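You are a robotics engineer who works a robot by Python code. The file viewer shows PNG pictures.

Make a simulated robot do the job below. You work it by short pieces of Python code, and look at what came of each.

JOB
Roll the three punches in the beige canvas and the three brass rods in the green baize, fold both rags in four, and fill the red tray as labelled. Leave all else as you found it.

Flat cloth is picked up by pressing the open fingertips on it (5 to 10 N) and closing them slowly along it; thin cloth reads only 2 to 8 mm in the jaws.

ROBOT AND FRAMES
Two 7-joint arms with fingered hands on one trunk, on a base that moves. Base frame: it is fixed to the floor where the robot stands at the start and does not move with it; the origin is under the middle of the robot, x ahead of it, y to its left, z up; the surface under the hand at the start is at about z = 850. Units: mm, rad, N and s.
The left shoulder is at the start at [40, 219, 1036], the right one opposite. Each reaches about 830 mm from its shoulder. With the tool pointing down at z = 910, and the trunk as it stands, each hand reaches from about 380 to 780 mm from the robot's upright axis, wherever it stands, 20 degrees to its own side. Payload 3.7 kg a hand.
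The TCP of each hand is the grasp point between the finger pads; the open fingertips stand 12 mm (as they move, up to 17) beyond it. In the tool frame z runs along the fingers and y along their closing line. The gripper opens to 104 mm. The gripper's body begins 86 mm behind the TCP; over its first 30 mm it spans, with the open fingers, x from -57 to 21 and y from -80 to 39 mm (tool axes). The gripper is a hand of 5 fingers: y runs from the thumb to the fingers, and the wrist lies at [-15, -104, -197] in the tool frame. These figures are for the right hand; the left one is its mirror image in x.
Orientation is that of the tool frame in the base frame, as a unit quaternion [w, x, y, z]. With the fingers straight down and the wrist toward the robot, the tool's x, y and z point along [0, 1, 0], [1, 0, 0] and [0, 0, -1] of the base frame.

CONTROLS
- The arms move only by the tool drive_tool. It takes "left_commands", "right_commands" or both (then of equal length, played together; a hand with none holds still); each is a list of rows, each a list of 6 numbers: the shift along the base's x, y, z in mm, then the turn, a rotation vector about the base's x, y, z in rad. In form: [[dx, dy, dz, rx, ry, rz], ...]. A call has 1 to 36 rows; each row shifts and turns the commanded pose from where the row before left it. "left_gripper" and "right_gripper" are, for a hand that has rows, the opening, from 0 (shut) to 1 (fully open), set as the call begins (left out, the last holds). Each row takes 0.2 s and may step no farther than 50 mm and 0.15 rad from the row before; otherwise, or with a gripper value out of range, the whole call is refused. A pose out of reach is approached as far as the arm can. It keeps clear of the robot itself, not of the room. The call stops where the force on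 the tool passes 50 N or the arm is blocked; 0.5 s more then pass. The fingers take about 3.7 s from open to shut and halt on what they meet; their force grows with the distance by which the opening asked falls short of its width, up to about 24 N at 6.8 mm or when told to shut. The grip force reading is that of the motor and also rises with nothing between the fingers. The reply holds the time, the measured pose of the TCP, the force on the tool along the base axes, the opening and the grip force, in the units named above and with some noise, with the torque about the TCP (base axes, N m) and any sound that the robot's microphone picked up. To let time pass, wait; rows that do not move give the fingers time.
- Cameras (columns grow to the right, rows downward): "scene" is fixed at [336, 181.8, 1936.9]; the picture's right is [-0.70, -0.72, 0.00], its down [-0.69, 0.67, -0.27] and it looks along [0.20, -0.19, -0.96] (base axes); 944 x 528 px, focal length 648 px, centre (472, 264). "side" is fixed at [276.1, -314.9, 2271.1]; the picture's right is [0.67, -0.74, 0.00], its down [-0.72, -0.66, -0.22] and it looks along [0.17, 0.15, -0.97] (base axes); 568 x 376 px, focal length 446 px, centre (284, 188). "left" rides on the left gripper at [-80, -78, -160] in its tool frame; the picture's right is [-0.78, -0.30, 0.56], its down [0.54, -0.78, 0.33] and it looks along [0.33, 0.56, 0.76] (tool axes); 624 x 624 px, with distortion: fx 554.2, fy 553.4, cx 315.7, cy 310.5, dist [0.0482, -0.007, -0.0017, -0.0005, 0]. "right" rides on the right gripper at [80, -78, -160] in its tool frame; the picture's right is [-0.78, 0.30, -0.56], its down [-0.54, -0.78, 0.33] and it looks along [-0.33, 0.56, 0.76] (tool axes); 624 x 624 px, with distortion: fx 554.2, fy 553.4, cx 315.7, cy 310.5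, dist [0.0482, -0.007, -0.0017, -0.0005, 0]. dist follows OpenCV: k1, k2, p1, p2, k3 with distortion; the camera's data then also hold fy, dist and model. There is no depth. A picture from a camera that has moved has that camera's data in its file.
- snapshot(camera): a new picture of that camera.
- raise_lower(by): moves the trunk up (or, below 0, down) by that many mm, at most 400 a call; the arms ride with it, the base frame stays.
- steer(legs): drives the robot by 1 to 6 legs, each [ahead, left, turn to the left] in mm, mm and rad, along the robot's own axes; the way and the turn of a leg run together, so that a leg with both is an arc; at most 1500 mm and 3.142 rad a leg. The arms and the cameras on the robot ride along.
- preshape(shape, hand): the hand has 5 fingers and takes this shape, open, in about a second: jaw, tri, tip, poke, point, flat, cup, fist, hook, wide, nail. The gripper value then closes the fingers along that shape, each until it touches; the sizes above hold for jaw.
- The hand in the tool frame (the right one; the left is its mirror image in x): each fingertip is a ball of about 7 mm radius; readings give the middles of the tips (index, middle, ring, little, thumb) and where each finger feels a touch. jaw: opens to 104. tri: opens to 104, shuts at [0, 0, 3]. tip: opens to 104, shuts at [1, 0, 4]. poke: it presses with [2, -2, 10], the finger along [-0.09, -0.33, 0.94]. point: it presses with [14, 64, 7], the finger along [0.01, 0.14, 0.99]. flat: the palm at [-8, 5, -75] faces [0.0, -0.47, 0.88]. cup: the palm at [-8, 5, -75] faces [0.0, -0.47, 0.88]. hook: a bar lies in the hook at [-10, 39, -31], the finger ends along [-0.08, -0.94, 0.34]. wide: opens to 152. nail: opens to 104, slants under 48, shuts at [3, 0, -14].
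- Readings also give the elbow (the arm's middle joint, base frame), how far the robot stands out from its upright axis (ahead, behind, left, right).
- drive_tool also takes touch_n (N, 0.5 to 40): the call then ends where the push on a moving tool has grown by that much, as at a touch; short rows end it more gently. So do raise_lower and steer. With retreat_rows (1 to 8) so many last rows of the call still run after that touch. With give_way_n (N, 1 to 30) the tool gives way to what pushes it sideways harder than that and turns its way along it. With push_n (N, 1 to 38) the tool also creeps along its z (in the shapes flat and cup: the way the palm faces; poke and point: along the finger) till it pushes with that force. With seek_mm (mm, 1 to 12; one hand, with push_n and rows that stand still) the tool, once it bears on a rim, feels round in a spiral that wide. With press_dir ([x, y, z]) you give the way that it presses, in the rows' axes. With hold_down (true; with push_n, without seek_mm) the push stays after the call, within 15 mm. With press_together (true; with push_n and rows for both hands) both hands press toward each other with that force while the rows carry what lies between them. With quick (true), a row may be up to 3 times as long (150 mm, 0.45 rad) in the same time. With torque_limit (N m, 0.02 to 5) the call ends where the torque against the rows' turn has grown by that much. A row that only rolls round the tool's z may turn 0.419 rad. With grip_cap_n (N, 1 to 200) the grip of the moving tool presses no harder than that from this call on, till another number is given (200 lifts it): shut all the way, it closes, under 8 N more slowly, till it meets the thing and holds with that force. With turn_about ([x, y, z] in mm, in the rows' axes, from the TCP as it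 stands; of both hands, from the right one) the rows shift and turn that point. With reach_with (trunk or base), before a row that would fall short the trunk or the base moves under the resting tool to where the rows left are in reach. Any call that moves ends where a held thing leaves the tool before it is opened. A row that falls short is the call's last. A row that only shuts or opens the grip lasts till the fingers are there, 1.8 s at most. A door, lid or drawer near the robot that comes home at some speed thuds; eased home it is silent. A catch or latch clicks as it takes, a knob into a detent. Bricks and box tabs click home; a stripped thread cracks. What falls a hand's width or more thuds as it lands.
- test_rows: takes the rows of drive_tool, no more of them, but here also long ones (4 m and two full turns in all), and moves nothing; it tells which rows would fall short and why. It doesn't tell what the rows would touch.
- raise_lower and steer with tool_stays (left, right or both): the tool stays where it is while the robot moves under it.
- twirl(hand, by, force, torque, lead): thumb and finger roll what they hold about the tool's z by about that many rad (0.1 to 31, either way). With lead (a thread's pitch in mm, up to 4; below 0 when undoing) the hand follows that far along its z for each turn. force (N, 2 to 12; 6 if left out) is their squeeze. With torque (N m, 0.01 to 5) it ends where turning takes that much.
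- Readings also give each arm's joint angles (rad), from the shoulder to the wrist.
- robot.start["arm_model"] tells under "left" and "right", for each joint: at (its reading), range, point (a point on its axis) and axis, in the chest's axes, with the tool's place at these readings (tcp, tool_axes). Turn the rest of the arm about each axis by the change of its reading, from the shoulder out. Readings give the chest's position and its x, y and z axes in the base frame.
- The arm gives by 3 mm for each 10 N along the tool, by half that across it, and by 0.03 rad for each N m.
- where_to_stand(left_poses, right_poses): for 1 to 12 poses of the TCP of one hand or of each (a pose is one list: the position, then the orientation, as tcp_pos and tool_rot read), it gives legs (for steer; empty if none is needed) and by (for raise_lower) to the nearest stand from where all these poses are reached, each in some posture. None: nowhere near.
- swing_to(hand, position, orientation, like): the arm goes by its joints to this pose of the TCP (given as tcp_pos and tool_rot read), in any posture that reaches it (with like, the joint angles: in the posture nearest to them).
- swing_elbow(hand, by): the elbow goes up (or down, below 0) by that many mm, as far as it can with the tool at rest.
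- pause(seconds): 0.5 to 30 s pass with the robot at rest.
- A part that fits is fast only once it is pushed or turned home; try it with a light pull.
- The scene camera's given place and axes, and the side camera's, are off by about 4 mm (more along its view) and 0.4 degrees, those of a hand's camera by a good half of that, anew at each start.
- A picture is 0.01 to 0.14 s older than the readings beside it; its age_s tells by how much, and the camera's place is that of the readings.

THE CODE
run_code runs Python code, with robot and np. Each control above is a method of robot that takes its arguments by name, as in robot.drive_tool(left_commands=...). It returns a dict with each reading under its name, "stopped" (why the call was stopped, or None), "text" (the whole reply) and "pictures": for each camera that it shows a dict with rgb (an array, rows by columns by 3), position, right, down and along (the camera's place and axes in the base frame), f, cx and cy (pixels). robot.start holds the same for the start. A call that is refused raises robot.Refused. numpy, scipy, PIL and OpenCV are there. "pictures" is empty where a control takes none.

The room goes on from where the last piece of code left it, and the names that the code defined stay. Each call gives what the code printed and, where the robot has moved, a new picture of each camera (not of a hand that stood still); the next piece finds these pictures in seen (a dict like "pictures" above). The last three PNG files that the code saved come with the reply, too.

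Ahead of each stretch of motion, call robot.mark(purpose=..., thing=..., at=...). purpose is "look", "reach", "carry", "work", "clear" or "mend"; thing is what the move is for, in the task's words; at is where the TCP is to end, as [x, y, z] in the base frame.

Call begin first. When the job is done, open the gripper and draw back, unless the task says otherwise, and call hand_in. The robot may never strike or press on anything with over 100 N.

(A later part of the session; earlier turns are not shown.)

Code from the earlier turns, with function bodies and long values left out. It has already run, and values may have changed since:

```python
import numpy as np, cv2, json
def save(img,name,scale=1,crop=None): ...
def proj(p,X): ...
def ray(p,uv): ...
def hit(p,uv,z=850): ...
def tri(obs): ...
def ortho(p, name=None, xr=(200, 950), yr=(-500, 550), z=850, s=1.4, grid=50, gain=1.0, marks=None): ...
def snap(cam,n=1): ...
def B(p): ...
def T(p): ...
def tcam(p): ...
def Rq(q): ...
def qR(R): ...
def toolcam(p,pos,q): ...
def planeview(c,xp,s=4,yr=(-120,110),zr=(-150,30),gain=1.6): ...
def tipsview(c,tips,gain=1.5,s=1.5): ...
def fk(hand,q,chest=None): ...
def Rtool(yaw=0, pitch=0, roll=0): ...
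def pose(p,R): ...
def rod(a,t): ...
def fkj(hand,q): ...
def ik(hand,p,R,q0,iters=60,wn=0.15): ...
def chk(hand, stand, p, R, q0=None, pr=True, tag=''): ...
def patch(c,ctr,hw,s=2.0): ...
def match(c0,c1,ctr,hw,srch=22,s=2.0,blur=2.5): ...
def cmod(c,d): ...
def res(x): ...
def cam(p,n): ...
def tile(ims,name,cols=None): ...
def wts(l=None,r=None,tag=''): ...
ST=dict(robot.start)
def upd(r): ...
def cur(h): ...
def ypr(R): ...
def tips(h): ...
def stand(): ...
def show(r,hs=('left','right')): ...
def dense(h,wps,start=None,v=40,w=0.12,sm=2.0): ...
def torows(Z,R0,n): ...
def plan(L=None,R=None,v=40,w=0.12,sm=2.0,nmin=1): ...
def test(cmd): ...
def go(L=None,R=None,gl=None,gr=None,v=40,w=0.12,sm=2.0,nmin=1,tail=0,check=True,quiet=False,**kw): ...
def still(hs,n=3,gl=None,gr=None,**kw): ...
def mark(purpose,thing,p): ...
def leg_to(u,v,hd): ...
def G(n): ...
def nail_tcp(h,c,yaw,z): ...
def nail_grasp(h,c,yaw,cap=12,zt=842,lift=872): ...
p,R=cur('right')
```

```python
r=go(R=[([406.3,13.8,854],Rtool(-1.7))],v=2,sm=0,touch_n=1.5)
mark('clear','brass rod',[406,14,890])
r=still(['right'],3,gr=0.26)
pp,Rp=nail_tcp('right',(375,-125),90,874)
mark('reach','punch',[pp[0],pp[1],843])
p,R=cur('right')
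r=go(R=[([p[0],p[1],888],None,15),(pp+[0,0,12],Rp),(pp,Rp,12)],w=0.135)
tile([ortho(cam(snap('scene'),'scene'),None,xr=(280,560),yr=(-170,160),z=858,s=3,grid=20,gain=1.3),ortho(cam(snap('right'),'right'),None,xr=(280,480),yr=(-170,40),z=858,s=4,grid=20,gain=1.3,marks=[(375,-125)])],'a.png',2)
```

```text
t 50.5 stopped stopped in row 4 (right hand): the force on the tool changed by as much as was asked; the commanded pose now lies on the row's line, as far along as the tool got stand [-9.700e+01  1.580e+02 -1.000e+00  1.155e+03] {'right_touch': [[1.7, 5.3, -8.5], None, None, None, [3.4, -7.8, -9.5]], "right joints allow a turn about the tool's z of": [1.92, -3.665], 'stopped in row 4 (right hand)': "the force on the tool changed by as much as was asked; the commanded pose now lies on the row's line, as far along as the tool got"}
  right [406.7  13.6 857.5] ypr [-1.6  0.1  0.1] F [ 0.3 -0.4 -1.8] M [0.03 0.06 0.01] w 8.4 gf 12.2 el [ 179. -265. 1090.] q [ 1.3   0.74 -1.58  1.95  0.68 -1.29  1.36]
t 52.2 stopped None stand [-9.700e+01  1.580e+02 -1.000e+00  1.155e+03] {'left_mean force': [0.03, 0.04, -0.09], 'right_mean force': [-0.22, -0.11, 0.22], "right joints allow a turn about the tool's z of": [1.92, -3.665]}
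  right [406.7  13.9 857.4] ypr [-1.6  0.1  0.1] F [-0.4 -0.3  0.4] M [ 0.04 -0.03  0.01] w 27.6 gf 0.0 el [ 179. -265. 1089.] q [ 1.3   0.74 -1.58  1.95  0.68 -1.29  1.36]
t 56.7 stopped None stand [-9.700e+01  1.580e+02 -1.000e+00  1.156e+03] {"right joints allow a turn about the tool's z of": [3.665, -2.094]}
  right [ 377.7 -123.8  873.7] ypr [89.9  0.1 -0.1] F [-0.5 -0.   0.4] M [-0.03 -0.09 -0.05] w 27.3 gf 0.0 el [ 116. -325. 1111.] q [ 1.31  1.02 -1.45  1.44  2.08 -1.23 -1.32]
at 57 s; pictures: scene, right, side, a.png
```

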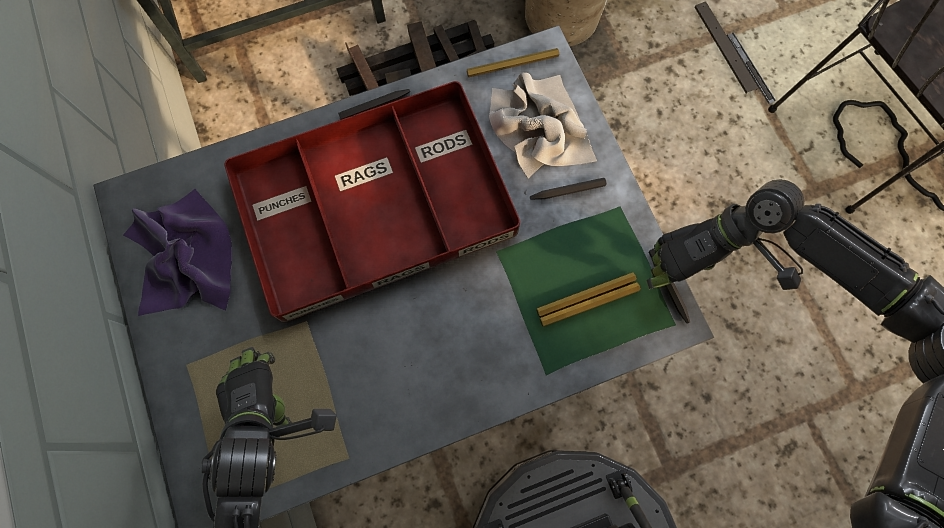

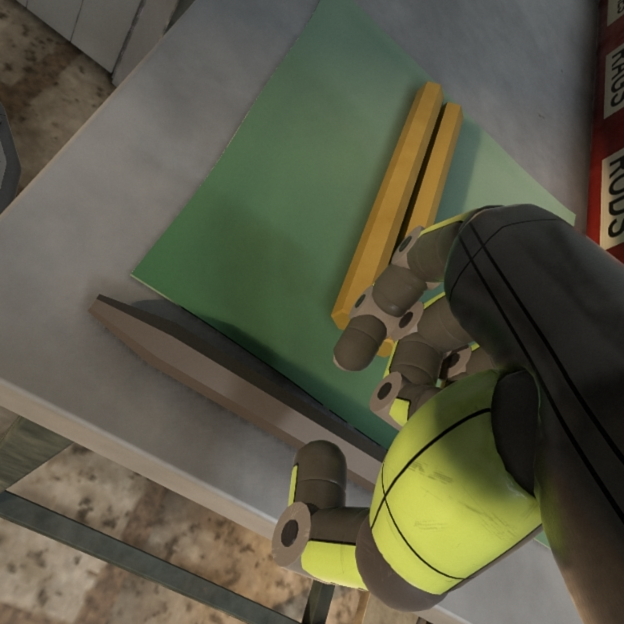

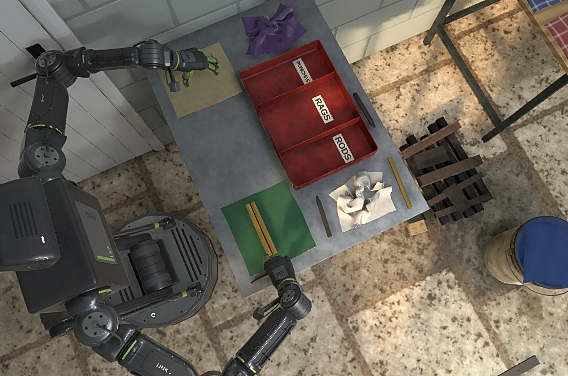

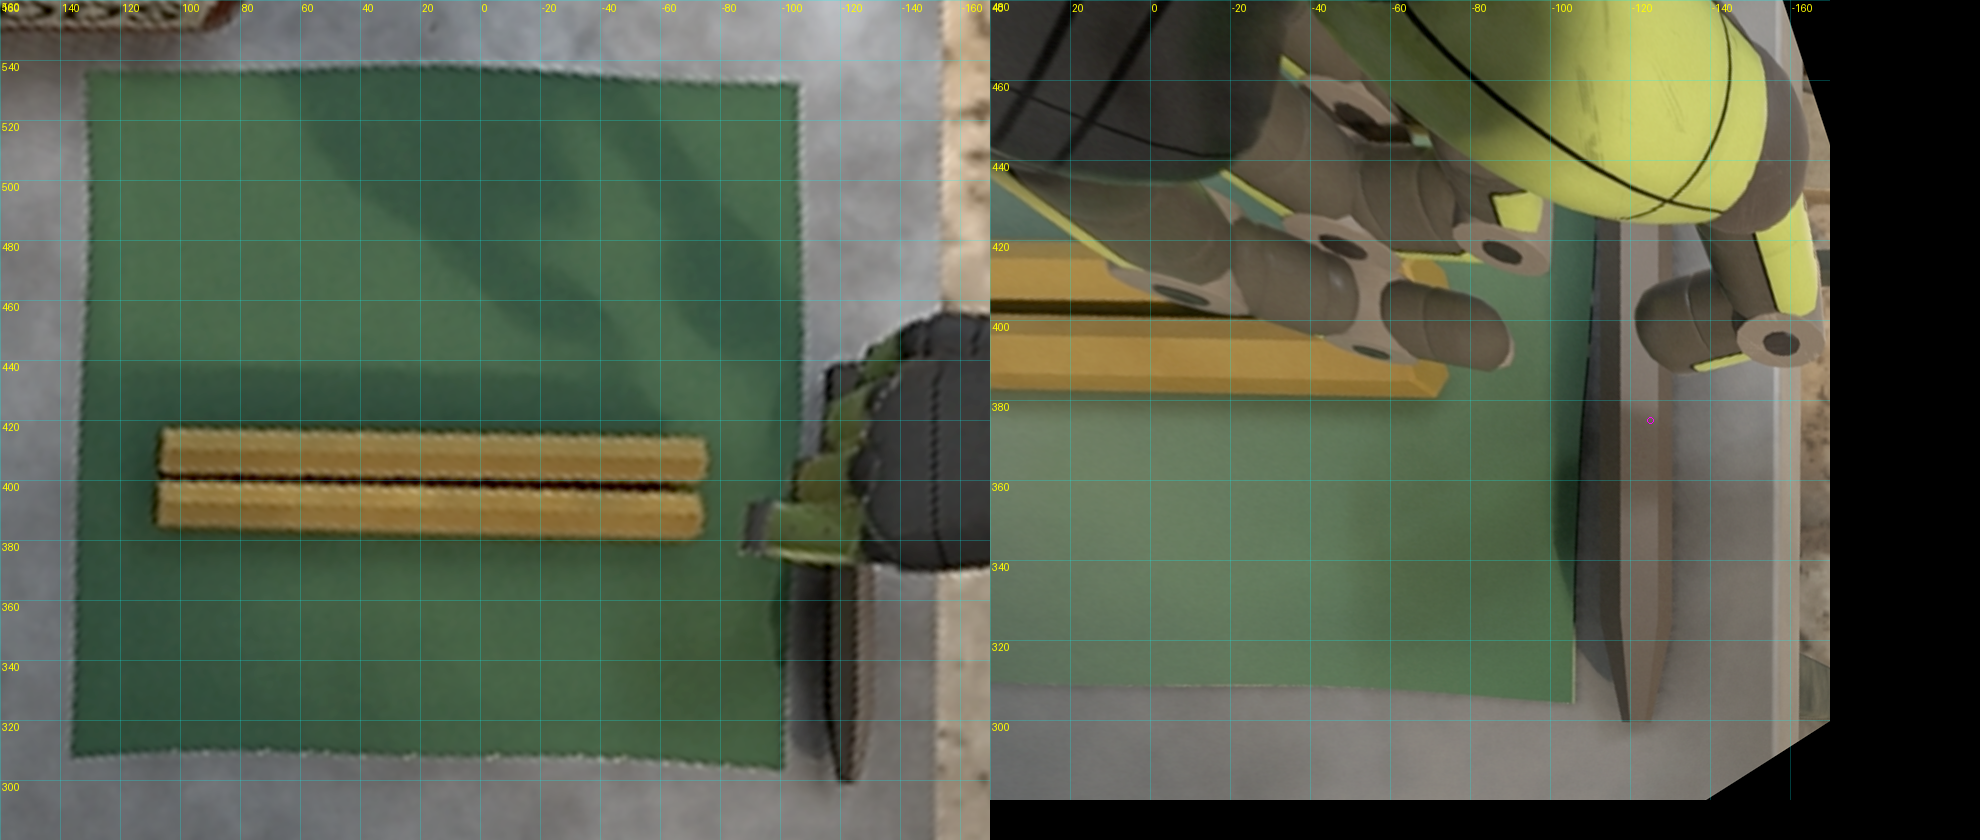

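```python
mark('reach','beige canvas',[440,510,862])
Rd=Rtool(15,0.6)
r=go(L=[([440,510,900],Rd,20),([440,510,870],Rd,12)])
r=go(L=[([440,510,852],Rd)],v=3,sm=0,touch_n=5)
print(np.round(tips('left'),1))
```

```text
t 59.2 stopped None stand [-9.700e+01  1.580e+02 -1.000e+00  1.156e+03] {"left joints allow a turn about the tool's z of": [2.618, -2.618]}
  left [440.4 511.  869.2] ypr [14.8  0.4 -0.1] F [0.1 0.  0. ] M [0.   0.02 0.  ] w 87.8 gf 0.1 el [  78.  643. 1046.] q [ 0.76  1.06 -0.81  1.79  0.73 -1.23  0.9 ]
t 61.0 stopped stopped in row 6 (left hand): the force on the tool changed by as much as was asked; the commanded pose now lies on the row's line, as far along as the tool got stand [-9.700e+01  1.580e+02 -1.000e+00  1.156e+03] {"left joints allow a turn about the tool's z of": [2.443, -2.793], 'stopped in row 6 (left hand)': "the force on the tool changed by as much as was asked; the commanded pose now lies on the row's line, as far along as the tool got"}
  left [440.6 509.9 860.4] ypr [15.3  0.6  0.3] F [0.3 0.4 2.3] M [-0.05  0.12 -0.01] w 90.6 gf 0.0 el [  79.  641. 1042.] q [ 0.75  1.05 -0.82  1.78  0.7  -1.23  0.92]
[[491.7 517.9 856.9]
 [487.4 533.9 856.7]
 [483.2 549.5 860.9]
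 [478.5 565.1 876.5]
 [389.3 496.  857.5]]
at 61 s; pictures: scene, left, side
```

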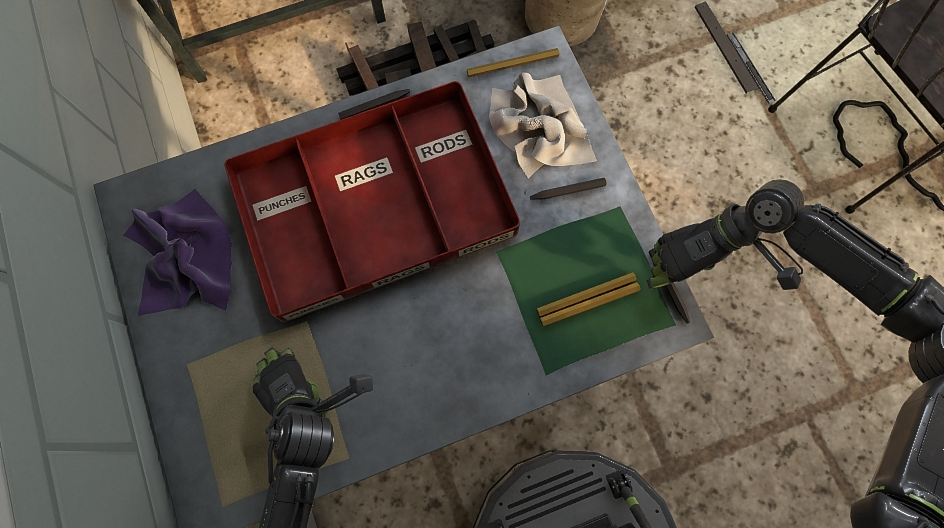

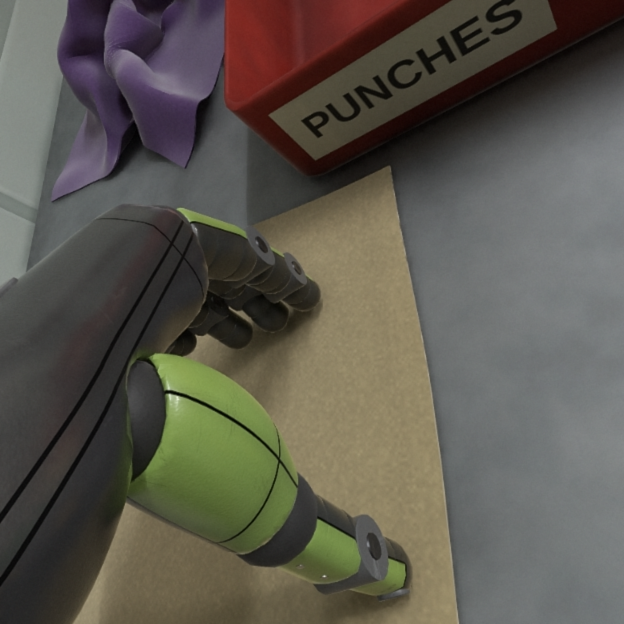

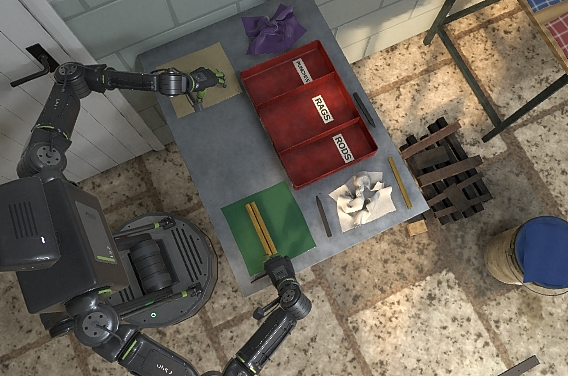

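```python
mark('carry','beige canvas',[415,190,860])
p,R=cur('left')
r=go(L=[([422,420,p[2]],None)],v=16,sm=1.5,push_n=5)
```

```text
t 63.1 stopped None stand [-9.700e+01  1.580e+02 -1.000e+00  1.156e+03] {"left joints allow a turn about the tool's z of": [3.665, -2.094]}
  left [421.3 420.1 860.4] ypr [15.2  0.6  0.3] F [-0.3  1.4  6.3] M [-0.07  0.21 -0.06] w 87.8 gf 0.0 el [ 106.  609. 1013.] q [ 0.76  0.89 -0.86  1.94  0.55 -1.45  1.09]
at 63 s; pictures: scene, left, side
```

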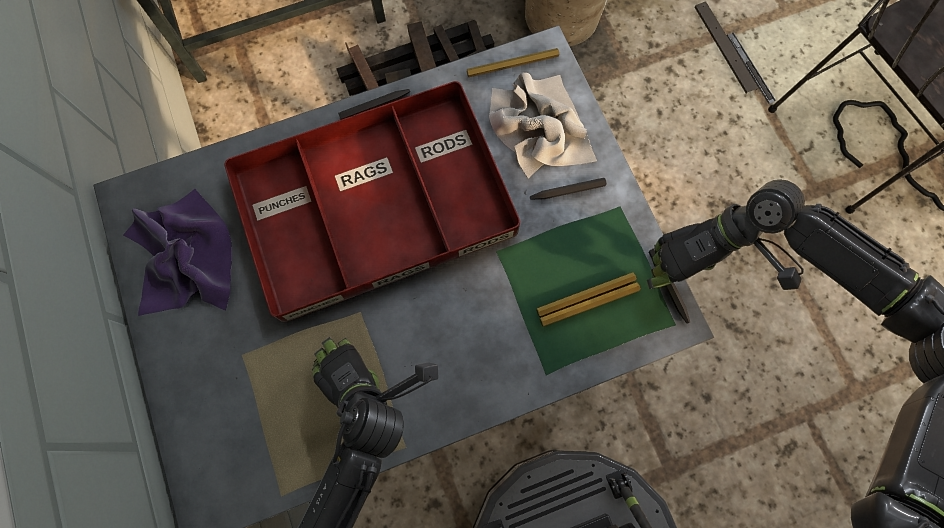

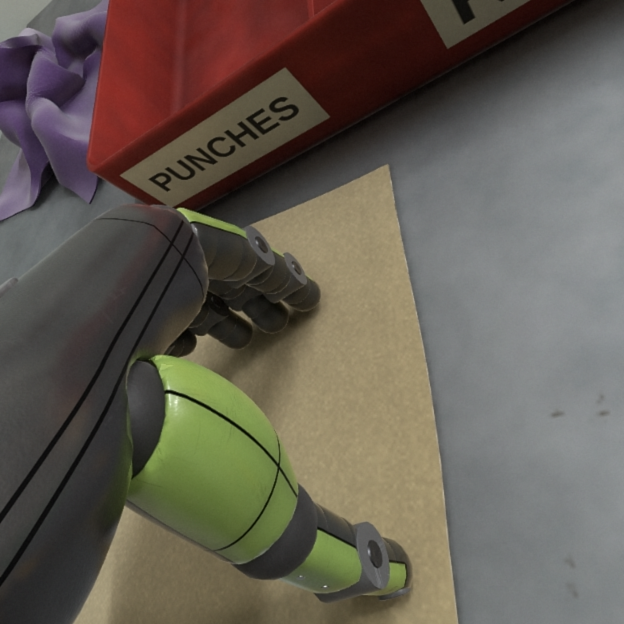

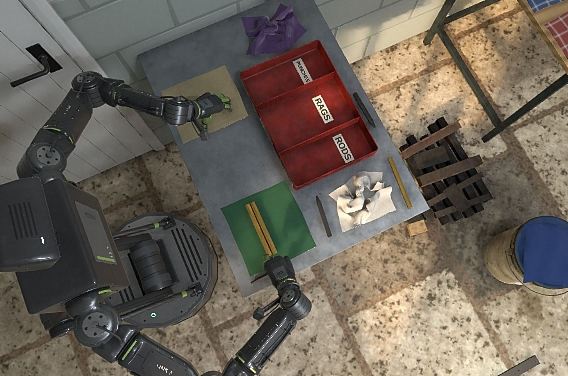

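```python
p,R=cur('left')
r=go(L=[([416,192,p[2]],None)],v=22,sm=1.5,push_n=5)
mark('clear','beige canvas',[500,470,960])
p,R=cur('left')
r=go(L=[([p[0],p[1],895],None,15),([500,470,960],Rtool(0))])
mark('reach','punch',[375,-123,843])
r=still(['right'],1,gr=0.22)
r=nail_grasp('right',(372,-123.5),90)
mark('carry','punch',[366,265,848])
p,R=cur('right')
r=go(R=[([p[0],p[1],878],None)],v=8,sm=0.5,tail=1)
ortho(cam(snap('scene',2),'scene'),'a.png',xr=(250,560),yr=(-170,460),z=851,s=2.5,grid=20,gain=1.3)
```

```text
t 66.0 stopped None stand [-9.700e+01  1.580e+02 -1.000e+00  1.156e+03] {"left joints allow a turn about the tool's z of": [3.491, -0.349]}
  left [416.2 191.5 861.8] ypr [15.1  0.6  0.2] F [-0.5  0.5  4.8] M [-0.    0.09 -0.04] w 87.8 gf 0.1 el [197. 434. 967.] q [ 0.88  0.26 -1.06  1.76  0.26 -1.8   1.28]
t 68.8 stopped None stand [-9.700e+01  1.580e+02 -1.000e+00  1.156e+03] {"left joints allow a turn about the tool's z of": [1.571, -2.269]}
  left [500.2 470.7 957.4] ypr [ 0.3 -0.1 -0.2] F [0.  0.2 0. ] M [-0.03  0.02 -0.02] w 89.9 gf 0.2 el [ 146.  597. 1044.] q [ 0.97  0.83 -0.65  1.58  0.85 -1.41  0.46]
t 69.7 stopped None stand [-9.700e+01  1.580e+02 -1.000e+00  1.156e+03] {'left_mean force': [0.14, 0.12, 0.02], 'right_mean force': [-0.29, -0.03, 0.25], "right joints allow a turn about the tool's z of": [3.665, -2.094]}
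  right [ 378.  -123.9  873.7] ypr [89.9  0.1 -0.1] F [-0.2 -0.2  0.2] M [ 0.02 -0.04 -0.04] w 23.1 gf 0.0 el [ 116. -326. 1111.] q [ 1.31  1.02 -1.45  1.44  2.08 -1.22 -1.31]
t 72.1 stopped stopped in row 5 (right hand): the force on the tool changed by as much as was asked; the commanded pose now lies on the row's line, as far along as the tool got stand [-9.700e+01  1.580e+02 -1.000e+00  1.156e+03] {"right joints allow a turn about the tool's z of": [3.665, -2.094], 'stopped in row 5 (right hand)': "the force on the tool changed by as much as was asked; the commanded pose now lies on the row's line, as far along as the tool got"}
  right [ 374.8 -122.1  842.3] ypr [90.1  0.1 -0.1] F [-0.3 -0.6  2.3] M [ 0.04 -0.04 -0.03] w 23.1 gf 0.0 el [ 116. -323. 1098.] q [ 1.24  1.   -1.45  1.42  2.06 -1.18 -1.36]
t 74.4 stopped None stand [-9.700e+01  1.580e+02 -1.000e+00  1.156e+03] {'left_mean force': [0.07, 0.24, 0.03], 'right_mean force': [0.38, 0.97, 3.12], 'right_touch': [[3.4, 7.9, -12.8], None, None, None, [3.0, -8.9, -12.7]], "right joints allow a turn about the tool's z of": [3.665, -2.094]}
  right [ 374.5 -121.9  842.7] ypr [90.1  0.  -0.1] F [-0.1  1.   3.3] M [-0.03 -0.04 -0.03] w 10.5 gf 11.9 el [ 116. -323. 1098.] q [ 1.24  1.   -1.45  1.43  2.06 -1.18 -1.35]
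t 75.8 stopped None stand [-9.700e+01  1.580e+02 -1.000e+00  1.156e+03] {'right_touch': [[2.4, 6.0, -9.4], None, None, None, [4.0, -8.1, -11.0]], "right joints allow a turn about the tool's z of": [3.665, -2.094]}
  right [ 375.1 -122.7  877.8] ypr [90.1  0.2 -0.2] F [-0.  -0.2 -1.5] M [ 0.03 -0.01 -0.02] w 8.0 gf 12.1 el [ 113. -327. 1110.] q [ 1.29  1.03 -1.42  1.47  2.06 -1.23 -1.3 ]
at 76 s; pictures: scene, right, left, side, a.png
```

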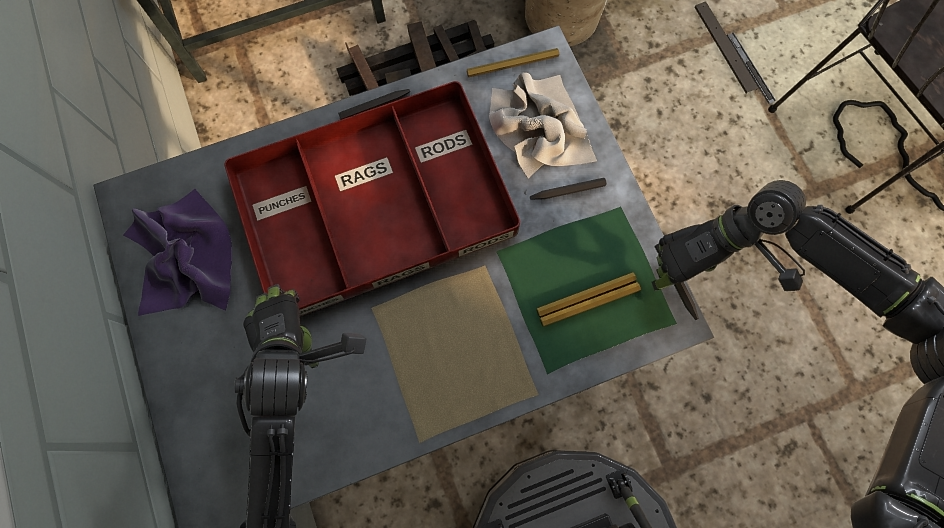

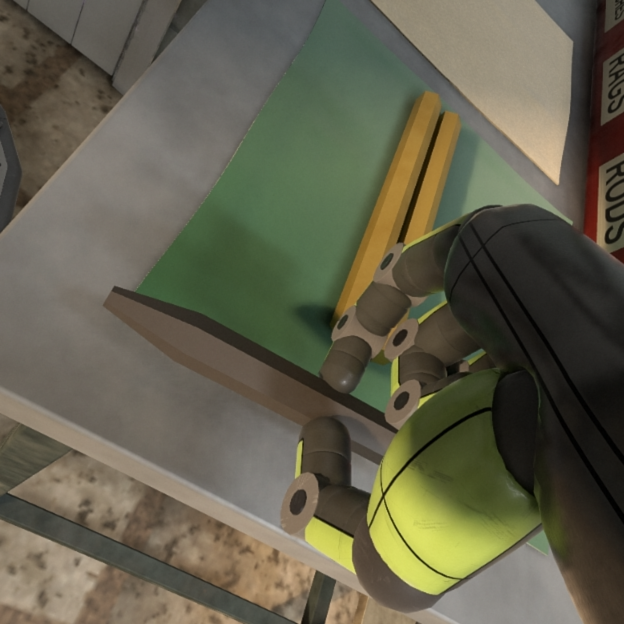

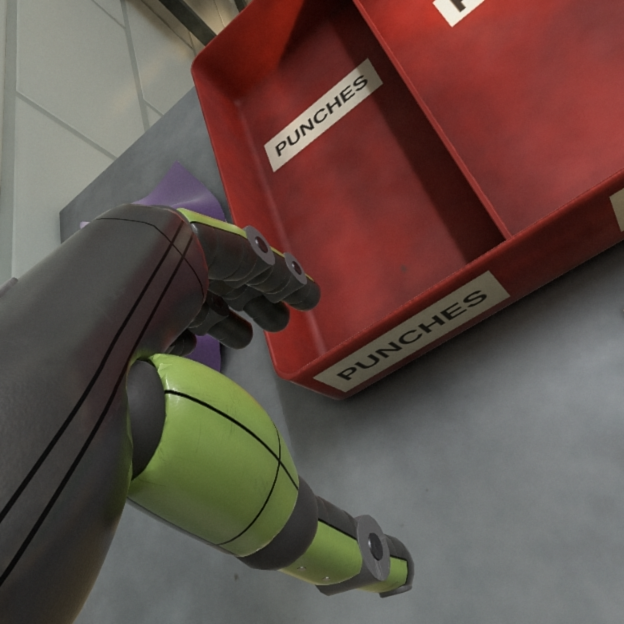

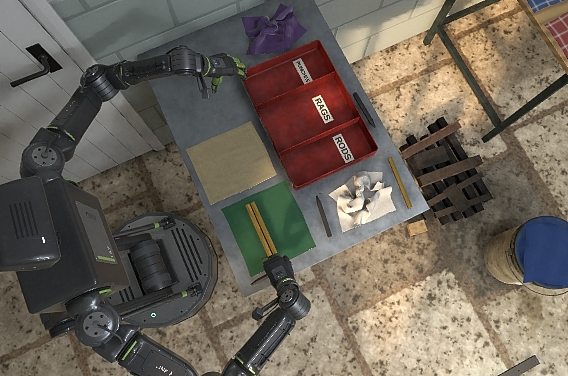

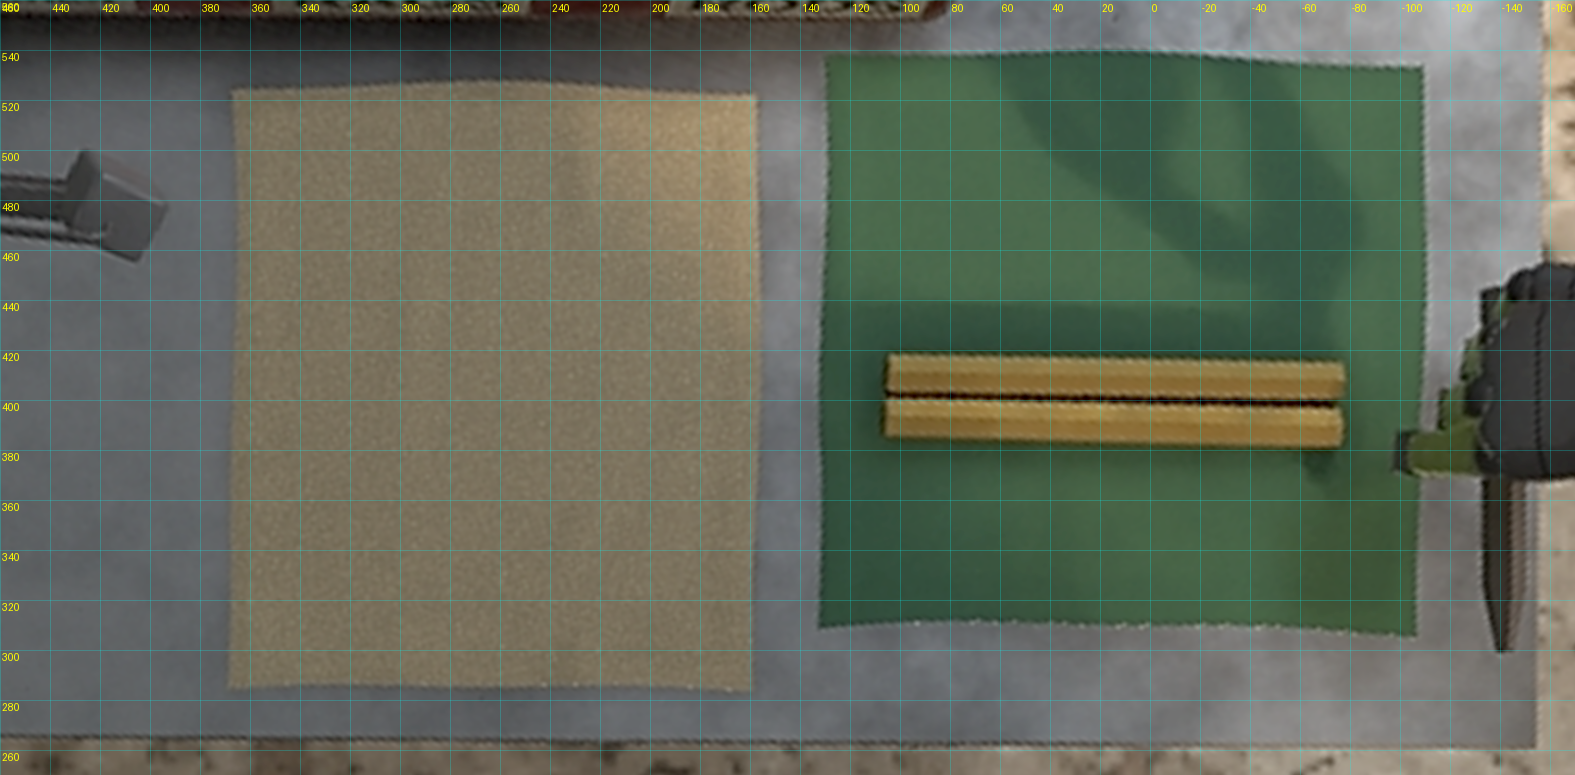

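```python
r=go(R=[([372,60,890],Rtool(42)),([371,257,878],Rtool(-0.3)),([371,257,858],None,10)],v=32,w=0.13)
if not r['stopped']:
    r=go(R=[([371,257,843],None)],v=3,sm=0,touch_n=1.5)
    mark('clear','punch',[371,257,890])
    r=still(['right'],3,gr=0.26)
    pp,Rp=nail_tcp('right',(596.5,-37),-8.2,876)
    mark('reach','punch',[pp[0],pp[1],843])
    p,R=cur('right')
    r=go(R=[([p[0],p[1],890],None,15),([470,40,912],Rtool(-5)),(pp+[0,0,30],Rp),(pp,Rp,12)])
    tile([ortho(cam(snap('scene'),'scene'),None,xr=(270,560),yr=(100,400),z=858,s=3,grid=20,gain=1.3),ortho(cam(snap('right'),'right'),None,xr=(500,700),yr=(-140,70),z=858,s=4,grid=20,gain=1.3,marks=[(596.5,-37)])],'a.png',2)
```

```text
t 80.2 stopped None stand [-9.700e+01  1.580e+02 -1.000e+00  1.156e+03] {'right_touch': [[2.0, 6.0, -9.6], None, None, None, [2.4, -8.2, -10.2]], "right joints allow a turn about the tool's z of": [1.222, -2.618]}
  right [371.2 257.5 857. ] ypr [-0.2 -0.4  0. ] F [-0.3 -0.2 -1.4] M [ 0.03 -0.03  0.  ] w 8.0 gf 11.9 el [ 246.  -52. 1065.] q [ 1.28  0.01 -1.58  1.6   0.64 -1.56  1.58]
t 81.9 stopped stopped in row 5 (right hand): the force on the tool changed by as much as was asked; the commanded pose now lies on the row's line, as far along as the tool got stand [-9.700e+01  1.580e+02 -1.000e+00  1.157e+03] {'right_touch': [[2.6, 6.2, -10.3], None, None, None, [1.4, -7.4, -9.7]], "right joints allow a turn about the tool's z of": [1.047, -2.618], 'stopped in row 5 (right hand)': "the force on the tool changed by as much as was asked; the commanded pose now lies on the row's line, as far along as the tool got"}
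  right [370.6 257.1 847.3] ypr [-0.2 -0.4  0. ] F [ 0.2 -0.2 -0.6] M [0.04 0.02 0.  ] w 8.0 gf 11.5 el [ 246.  -52. 1063.] q [ 1.27  0.01 -1.61  1.59  0.63 -1.54  1.6 ]
t 83.6 stopped None stand [-9.700e+01  1.580e+02 -1.000e+00  1.157e+03] {'left_mean force': [0.09, 0.25, -0.04], 'right_mean force': [-0.08, -0.08, 0.21], "right joints allow a turn about the tool's z of": [1.047, -2.618]}
  right [370.5 256.6 846.9] ypr [-0.1 -0.4  0. ] F [-0.1  0.1  0.3] M [-0.01 -0.01 -0.02] w 26.9 gf 0.2 el [ 245.  -52. 1063.] q [ 1.27  0.01 -1.61  1.59  0.63 -1.54  1.6 ]
t 87.6 stopped None stand [-9.700e+01  1.580e+02 -1.000e+00  1.157e+03] {"right joints allow a turn about the tool's z of": [0.873, -0.873]}
  right [597.6 -40.1 876.2] ypr [-8.1  0.1 -0.1] F [-0.  -0.2  0.4] M [0.03 0.02 0.01] w 26.9 gf 0.1 el [ 231. -181. 1097.] q [ 1.35  0.43 -1.43  1.01  0.9  -1.04  0.85]
at 88 s; pictures: scene, right, side, a.png
```

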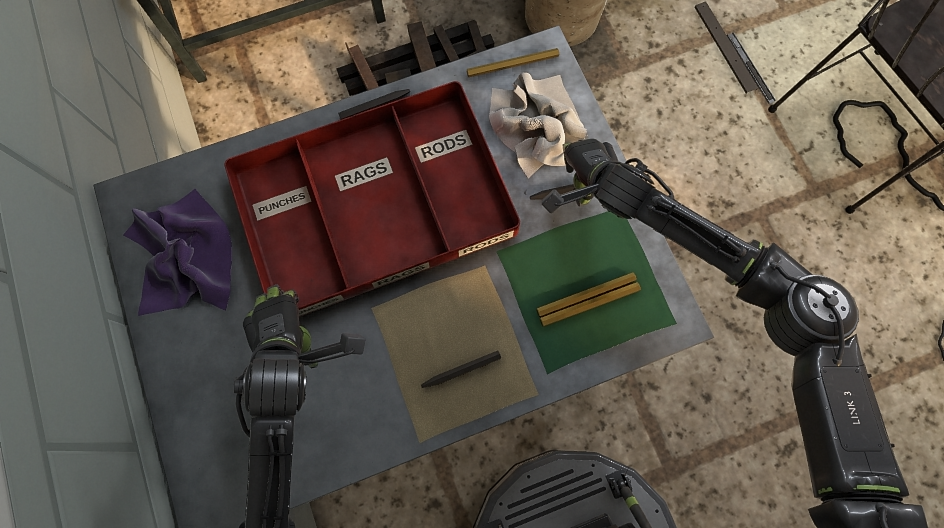

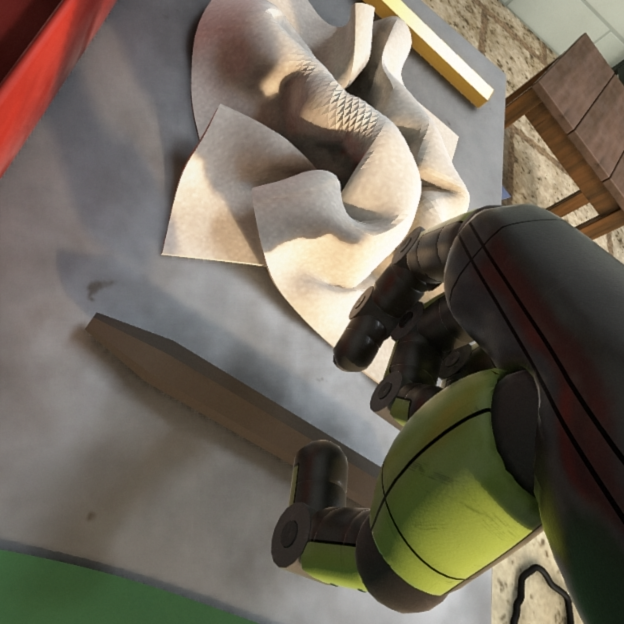

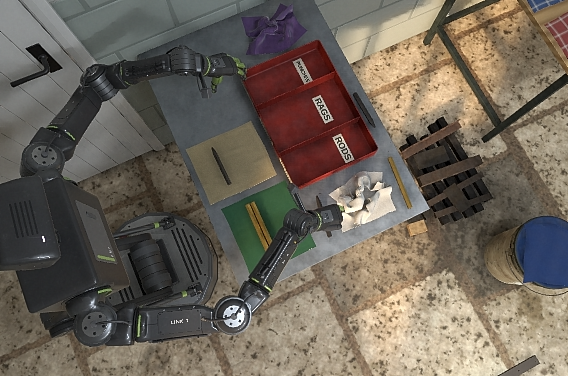

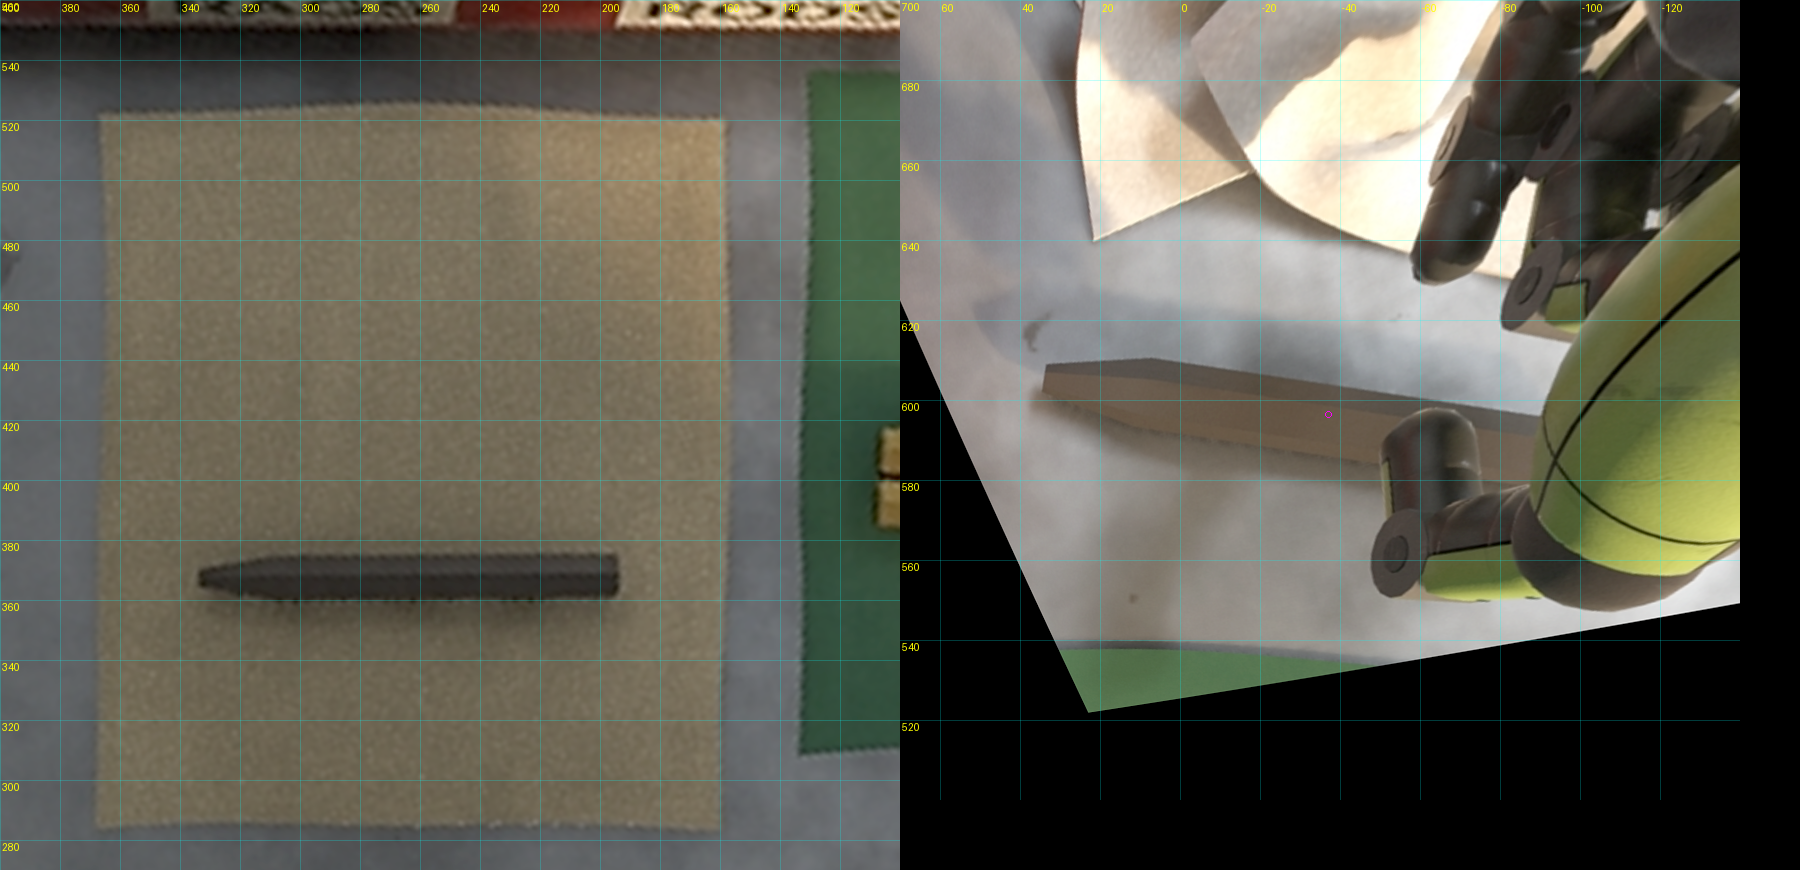

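```python
r=nail_grasp('right',(594.8,-37.5),-8.2)
mark('carry','punch',[386,257,858])
p,R=cur('right')
r=go(R=[([p[0],p[1],872],None)],v=8,sm=0.5)
if not r['stopped'] and ST['right_grip_width']>5:
    r=go(R=[([470,10,885],Rtool(-4)),([395,190,882],Rtool(0)),([386.3,257,875],Rtool(0),25),([386.3,257,863],None,8)],v=32)
    r=go(R=[([386.3,257,852],None)],v=2,sm=0,touch_n=1.5)
    tile([ortho(cam(snap(n,2),n),None,xr=(330,430),yr=(160,370),z=862,s=5,grid=20,gain=1.4) for n in['scene','side','right']],'a.png',1)
```

```text
t 90.2 stopped stopped in row 5 (right hand): the force on the tool changed by as much as was asked; the commanded pose now lies on the row's line, as far along as the tool got stand [-9.700e+01  1.580e+02 -1.000e+00  1.157e+03] {'right_touch': [[6.6, 16.0, -7.2], None, None, None, None], "right joints allow a turn about the tool's z of": [0.873, -0.873], 'stopped in row 5 (right hand)': "the force on the tool changed by as much as was asked; the commanded pose now lies on the row's line, as far along as the tool got"}
  right [595.8 -40.7 842.5] ypr [-8.5  0.2  0. ] F [-0.2 -0.3  1.6] M [ 0.01 -0.07 -0.02] w 26.9 gf 0.1 el [ 229. -175. 1079.] q [ 1.3   0.41 -1.43  0.98  0.86 -0.98  0.87]
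t 92.7 stopped None stand [-9.700e+01  1.580e+02 -1.000e+00  1.157e+03] {'left_mean force': [0.14, 0.24, -0.16], 'right_mean force': [-0.45, -0.41, 2.98], 'right_touch': [[3.6, 6.6, -15.7], None, None, None, [2.7, -7.1, -13.3]], "right joints allow a turn about the tool's z of": [0.873, -0.873]}
  right [595.  -40.9 841.4] ypr [-8.5  0.2  0. ] F [-0.3 -0.7  3. ] M [0.07 0.02 0.02] w 10.8 gf 12.2 el [ 229. -177. 1079.] q [ 1.3   0.41 -1.43  0.98  0.86 -0.98  0.87]
t 94.1 stopped None stand [-9.700e+01  1.580e+02 -1.000e+00  1.157e+03] {'right_touch': [[4.6, 6.6, -15.4], None, None, None, [2.8, -7.9, -13.8]], "right joints allow a turn about the tool's z of": [0.873, -1.047]}
  right [594.9 -40.4 870.6] ypr [-8.5  0.2  0. ] F [-0.1 -0.2 -1.5] M [ 0.01 -0.01 -0.01] w 10.1 gf 12.0 el [ 230. -182. 1091.] q [ 1.34  0.43 -1.41  1.03  0.88 -1.05  0.86]
t 97.7 stopped None stand [-9.700e+01  1.580e+02 -1.000e+00  1.156e+03] {'right_touch': [[3.5, 6.6, -13.6], None, None, None, [2.7, -7.3, -14.1]], "right joints allow a turn about the tool's z of": [1.047, -2.443]}
  right [386.4 257.7 864.1] ypr [-0.1 -0.4  0. ] F [-0.3 -0.1 -1.4] M [ 0.01 -0.02  0.  ] w 8.0 gf 12.1 el [ 246.  -51. 1063.] q [ 1.27  0.01 -1.54  1.55  0.63 -1.56  1.52]
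t 99.4 stopped stopped in row 6 (right hand): the force on the tool changed by as much as was asked; the commanded pose now lies on the row's line, as far along as the tool got stand [-9.700e+01  1.580e+02 -1.000e+00  1.156e+03] {'right_touch': [[2.7, 6.6, -13.8], None, None, None, [3.5, -7.7, -13.6]], "right joints allow a turn about the tool's z of": [1.047, -2.443], 'stopped in row 6 (right hand)': "the force on the tool changed by as much as was asked; the commanded pose now lies on the row's line, as far along as the tool got"}
  right [385.6 257.3 856.5] ypr [ 0.  -0.5  0.1] F [-0.1 -0.3 -0.9] M [0.01 0.   0.  ] w 8.0 gf 11.3 el [ 244.  -51. 1058.] q [ 1.25  0.01 -1.54  1.54  0.61 -1.55  1.52]
at 99 s; pictures: scene, right, side, a.png
```

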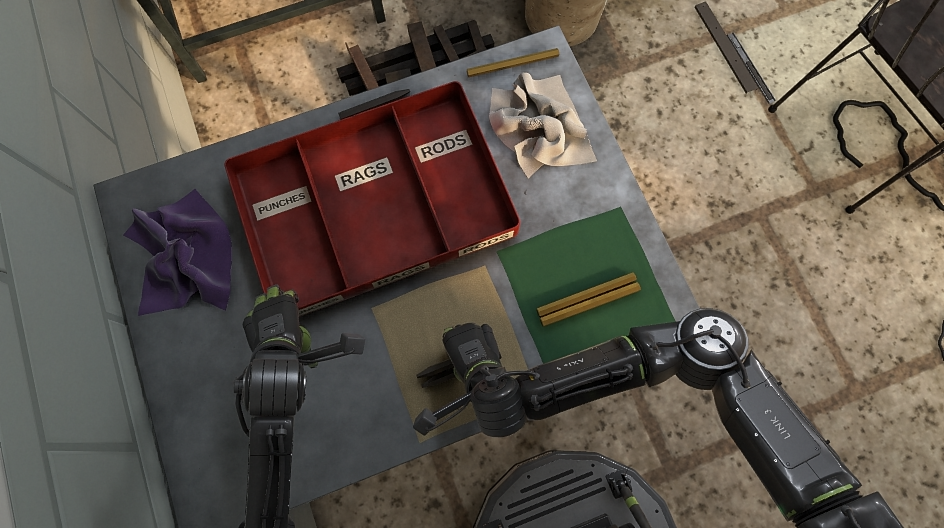

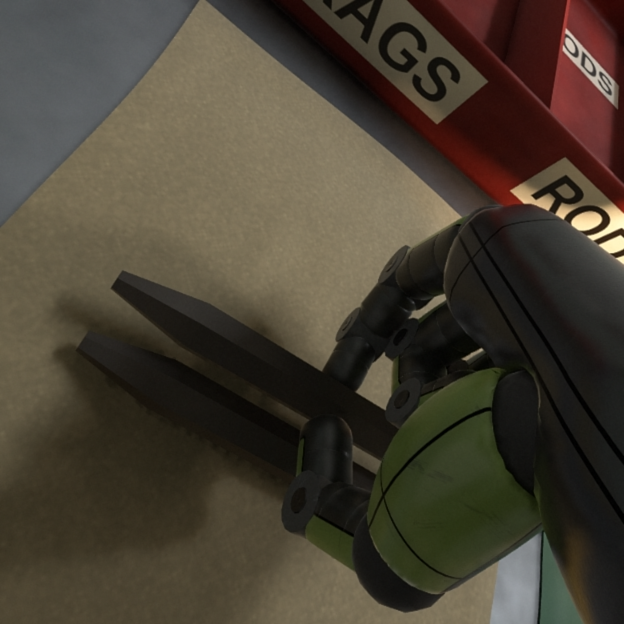

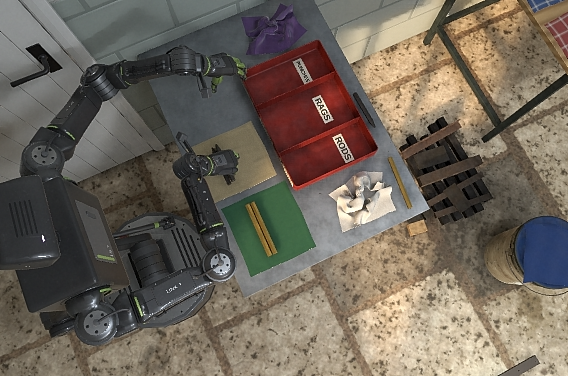

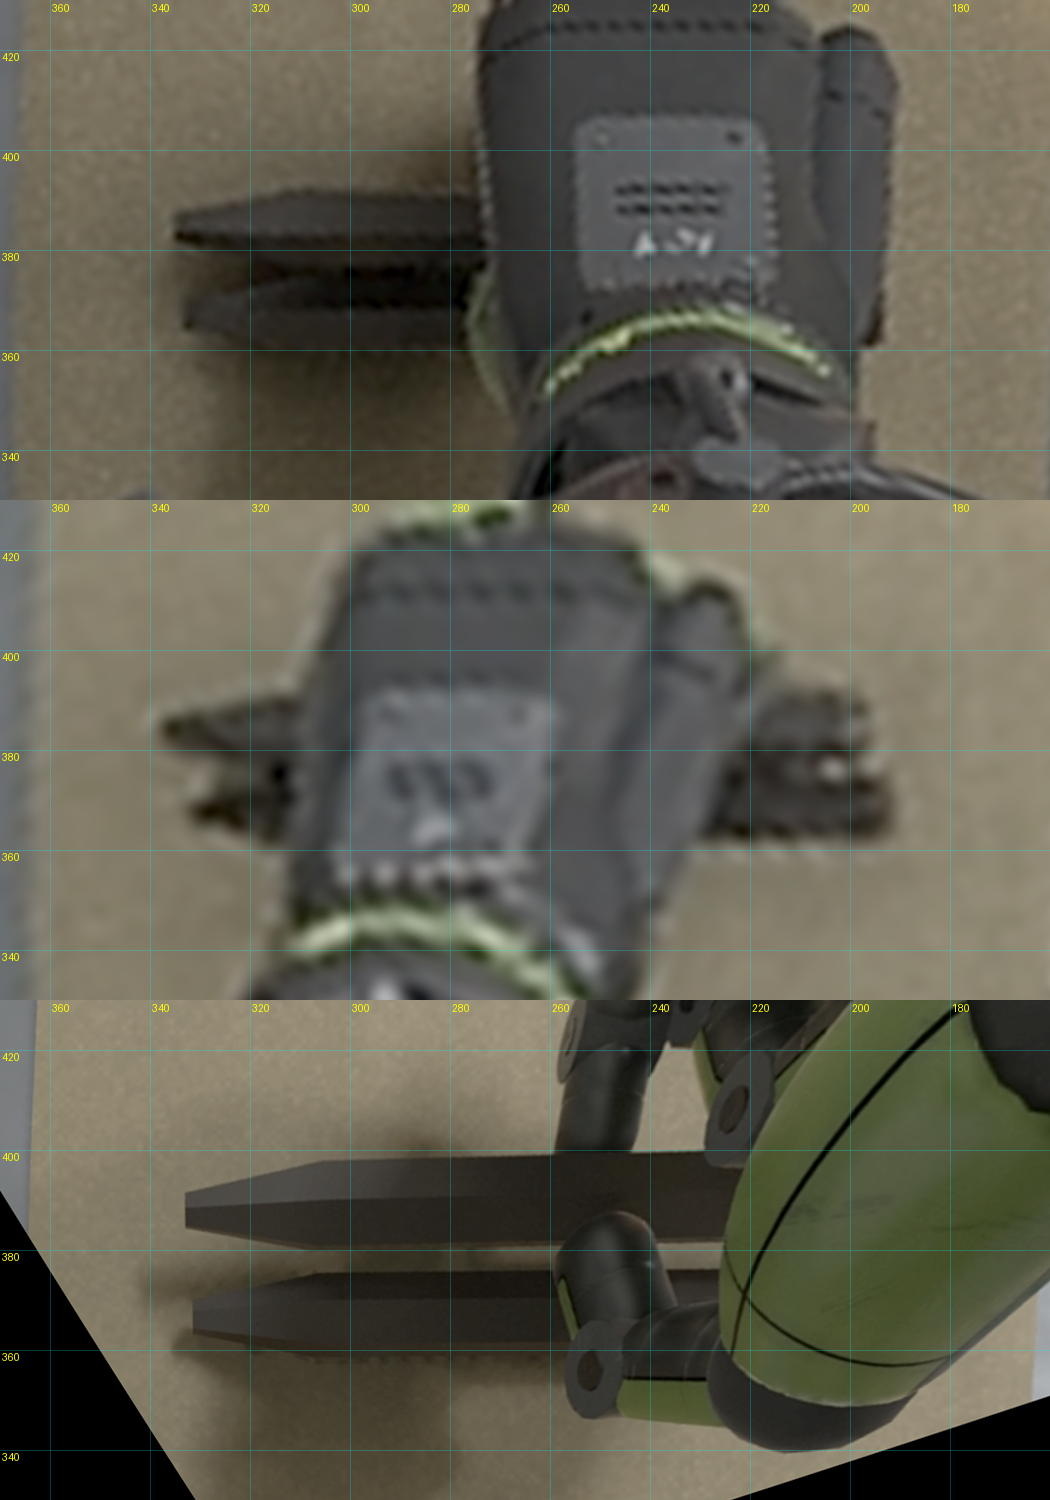

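```python
mark('clear','punch',[470,20,950])
r=still(['right'],3,gr=0.26)
p,R=cur('right')
r=go(R=[([p[0],p[1],890],None,15),([500,-40,945],Rtool(5))])
wts(r=[([893,238,862],Rtool(0,-5))],tag='p3 R')
wts(l=[([895,238,862],Rtool(0,-8))],tag='p3 L')
wts(l=[([895,238,862],Rtool(0,-8))],r=[([873,-42,845],Rtool(-7))],tag='both')
wts(l=[([895,238,862],Rtool(0,-8)),([888,40,845],Rtool(0))],r=[([873,-42,845],Rtool(-7))],tag='both+slide')
for S2 in [(200,200,-10,1156),(200,200,0,1156),(180,200,-12,1156)]:
  print('S2',S2)
  for nm,h,p,R in [('p3','left',[893,238,862],Rtool(0,-10)),('p3 up','left',[893,238,940],Rtool(0,-10)),('p3s','left',[888,40,845],Rtool(0,0)),('r3','right',[873,-42,842],Rtool(-7))]:
    chk(h,S2,p,R,tag=nm)
save(snap('side',3)['rgb'],'a.png',5,(0,130,260,376))
```

```text
t 101.0 stopped None stand [-9.700e+01  1.580e+02 -1.000e+00  1.156e+03] {'left_mean force': [0.08, 0.06, -0.08], 'right_mean force': [0.19, -0.08, 0.78], 'right_touch': [None, None, None, None, [0.3, -23.3, -7.4]], "right joints allow a turn about the tool's z of": [1.047, -2.443]}
  right [385.6 256.4 856.2] ypr [ 0.  -0.5  0.1] F [-0.1 -0.5  1. ] M [0.04 0.05 0.02] w 29.4 gf 0.2 el [ 244.  -52. 1058.] q [ 1.25  0.01 -1.54  1.55  0.61 -1.55  1.52]
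t 104.2 stopped None stand [-9.700e+01  1.580e+02 -1.000e+00  1.157e+03] {"right joints allow a turn about the tool's z of": [2.094, -1.745]}
  right [500.2 -39.4 945.2] ypr [5.1 0.5 0.2] F [-0.   0.1  0.3] M [-0.02  0.01 -0.01] w 27.6 gf 0.1 el [ 182. -268. 1115.] q [ 1.38  0.74 -1.34  1.61  0.98 -1.2   0.81]
p3 R stand [204. 304.] heading 29 by 0.0 [[300.0, 150.0, 0.0], [0.0, 0.0, 0.524]]
p3 L stand [203. 229.] heading -31 by 0.0 [[300.0, 75.0, 0.0], [0.0, 0.0, -0.524]]
both stand [278. 228.] heading -1 by 0.0 [[375.0, 75.0, 0.0]]
both+slide legs: None
by: None
S2 (200, 200, -10, 1156)
p3 left err 0.0 0.00 q [ 1.24  0.26 -1.09  0.84  0.77 -1.27  0.7 ] margin 0.66 j2 elbow [ 583.  420. 1065.]
p3 up left err 0.0 0.00 q [ 1.38  0.29 -1.11  0.9   0.87 -1.39  0.7 ] margin 0.61 j6 elbow [ 592.  426. 1106.]
p3s left err 20.7 0.02 q [ 1.31 -0.28 -1.26  0.3   0.6  -1.    0.94] margin 0.12 j2 elbow [ 547.  254. 1085.]
r3 right err 0.0 0.00 q [ 1.22  0.22 -1.19  0.8   0.79 -0.98  0.58] margin 0.63 j2 elbow [ 486. -126. 1057.]
S2 (200, 200, 0, 1156)
p3 left err 0.2 0.00 q [ 1.4  -0.22 -1.09  0.14  0.86 -1.03  0.4 ] margin 0.10 j4 elbow [ 545.  333. 1114.]
p3 up left err 0.0 0.00 q [ 1.48 -0.11 -1.12  0.39  0.9  -1.23  0.49] margin 0.29 j2 elbow [ 554.  367. 1136.]
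p3s left err 155.0 0.19 q [ 1.33 -0.38 -1.29  0.05  0.64 -0.89  0.85] margin 0.02 j2 elbow [ 522.  283. 1093.]
r3 right err 0.0 0.00 q [ 1.14  0.54 -1.15  1.11  0.75 -1.06  0.73] margin 0.94 j2 elbow [ 501. -167. 1047.]
S2 (180, 200, -12, 1156)
p3 left err 0.0 0.00 q [ 1.26  0.25 -1.06  0.73  0.77 -1.23  0.64] margin 0.65 j2 elbow [ 572.  403. 1071.]
p3 up left err 0.0 0.00 q [ 1.39  0.28 -1.08  0.79  0.85 -1.37  0.64] margin 0.64 j6 elbow [ 581.  410. 1110.]
p3s left err 23.9 0.03 q [ 1.3  -0.22 -1.25  0.36  0.6  -1.    0.95] margin 0.18 j2 elbow [ 538.  259. 1082.]
r3 right err 0.0 0.00 q [ 1.29  0.02 -1.18  0.44  0.88 -0.86  0.39] margin 0.40 j4 elbow [ 478.  -76. 1077.]
at 104 s; pictures: scene, right, side, a.png
```

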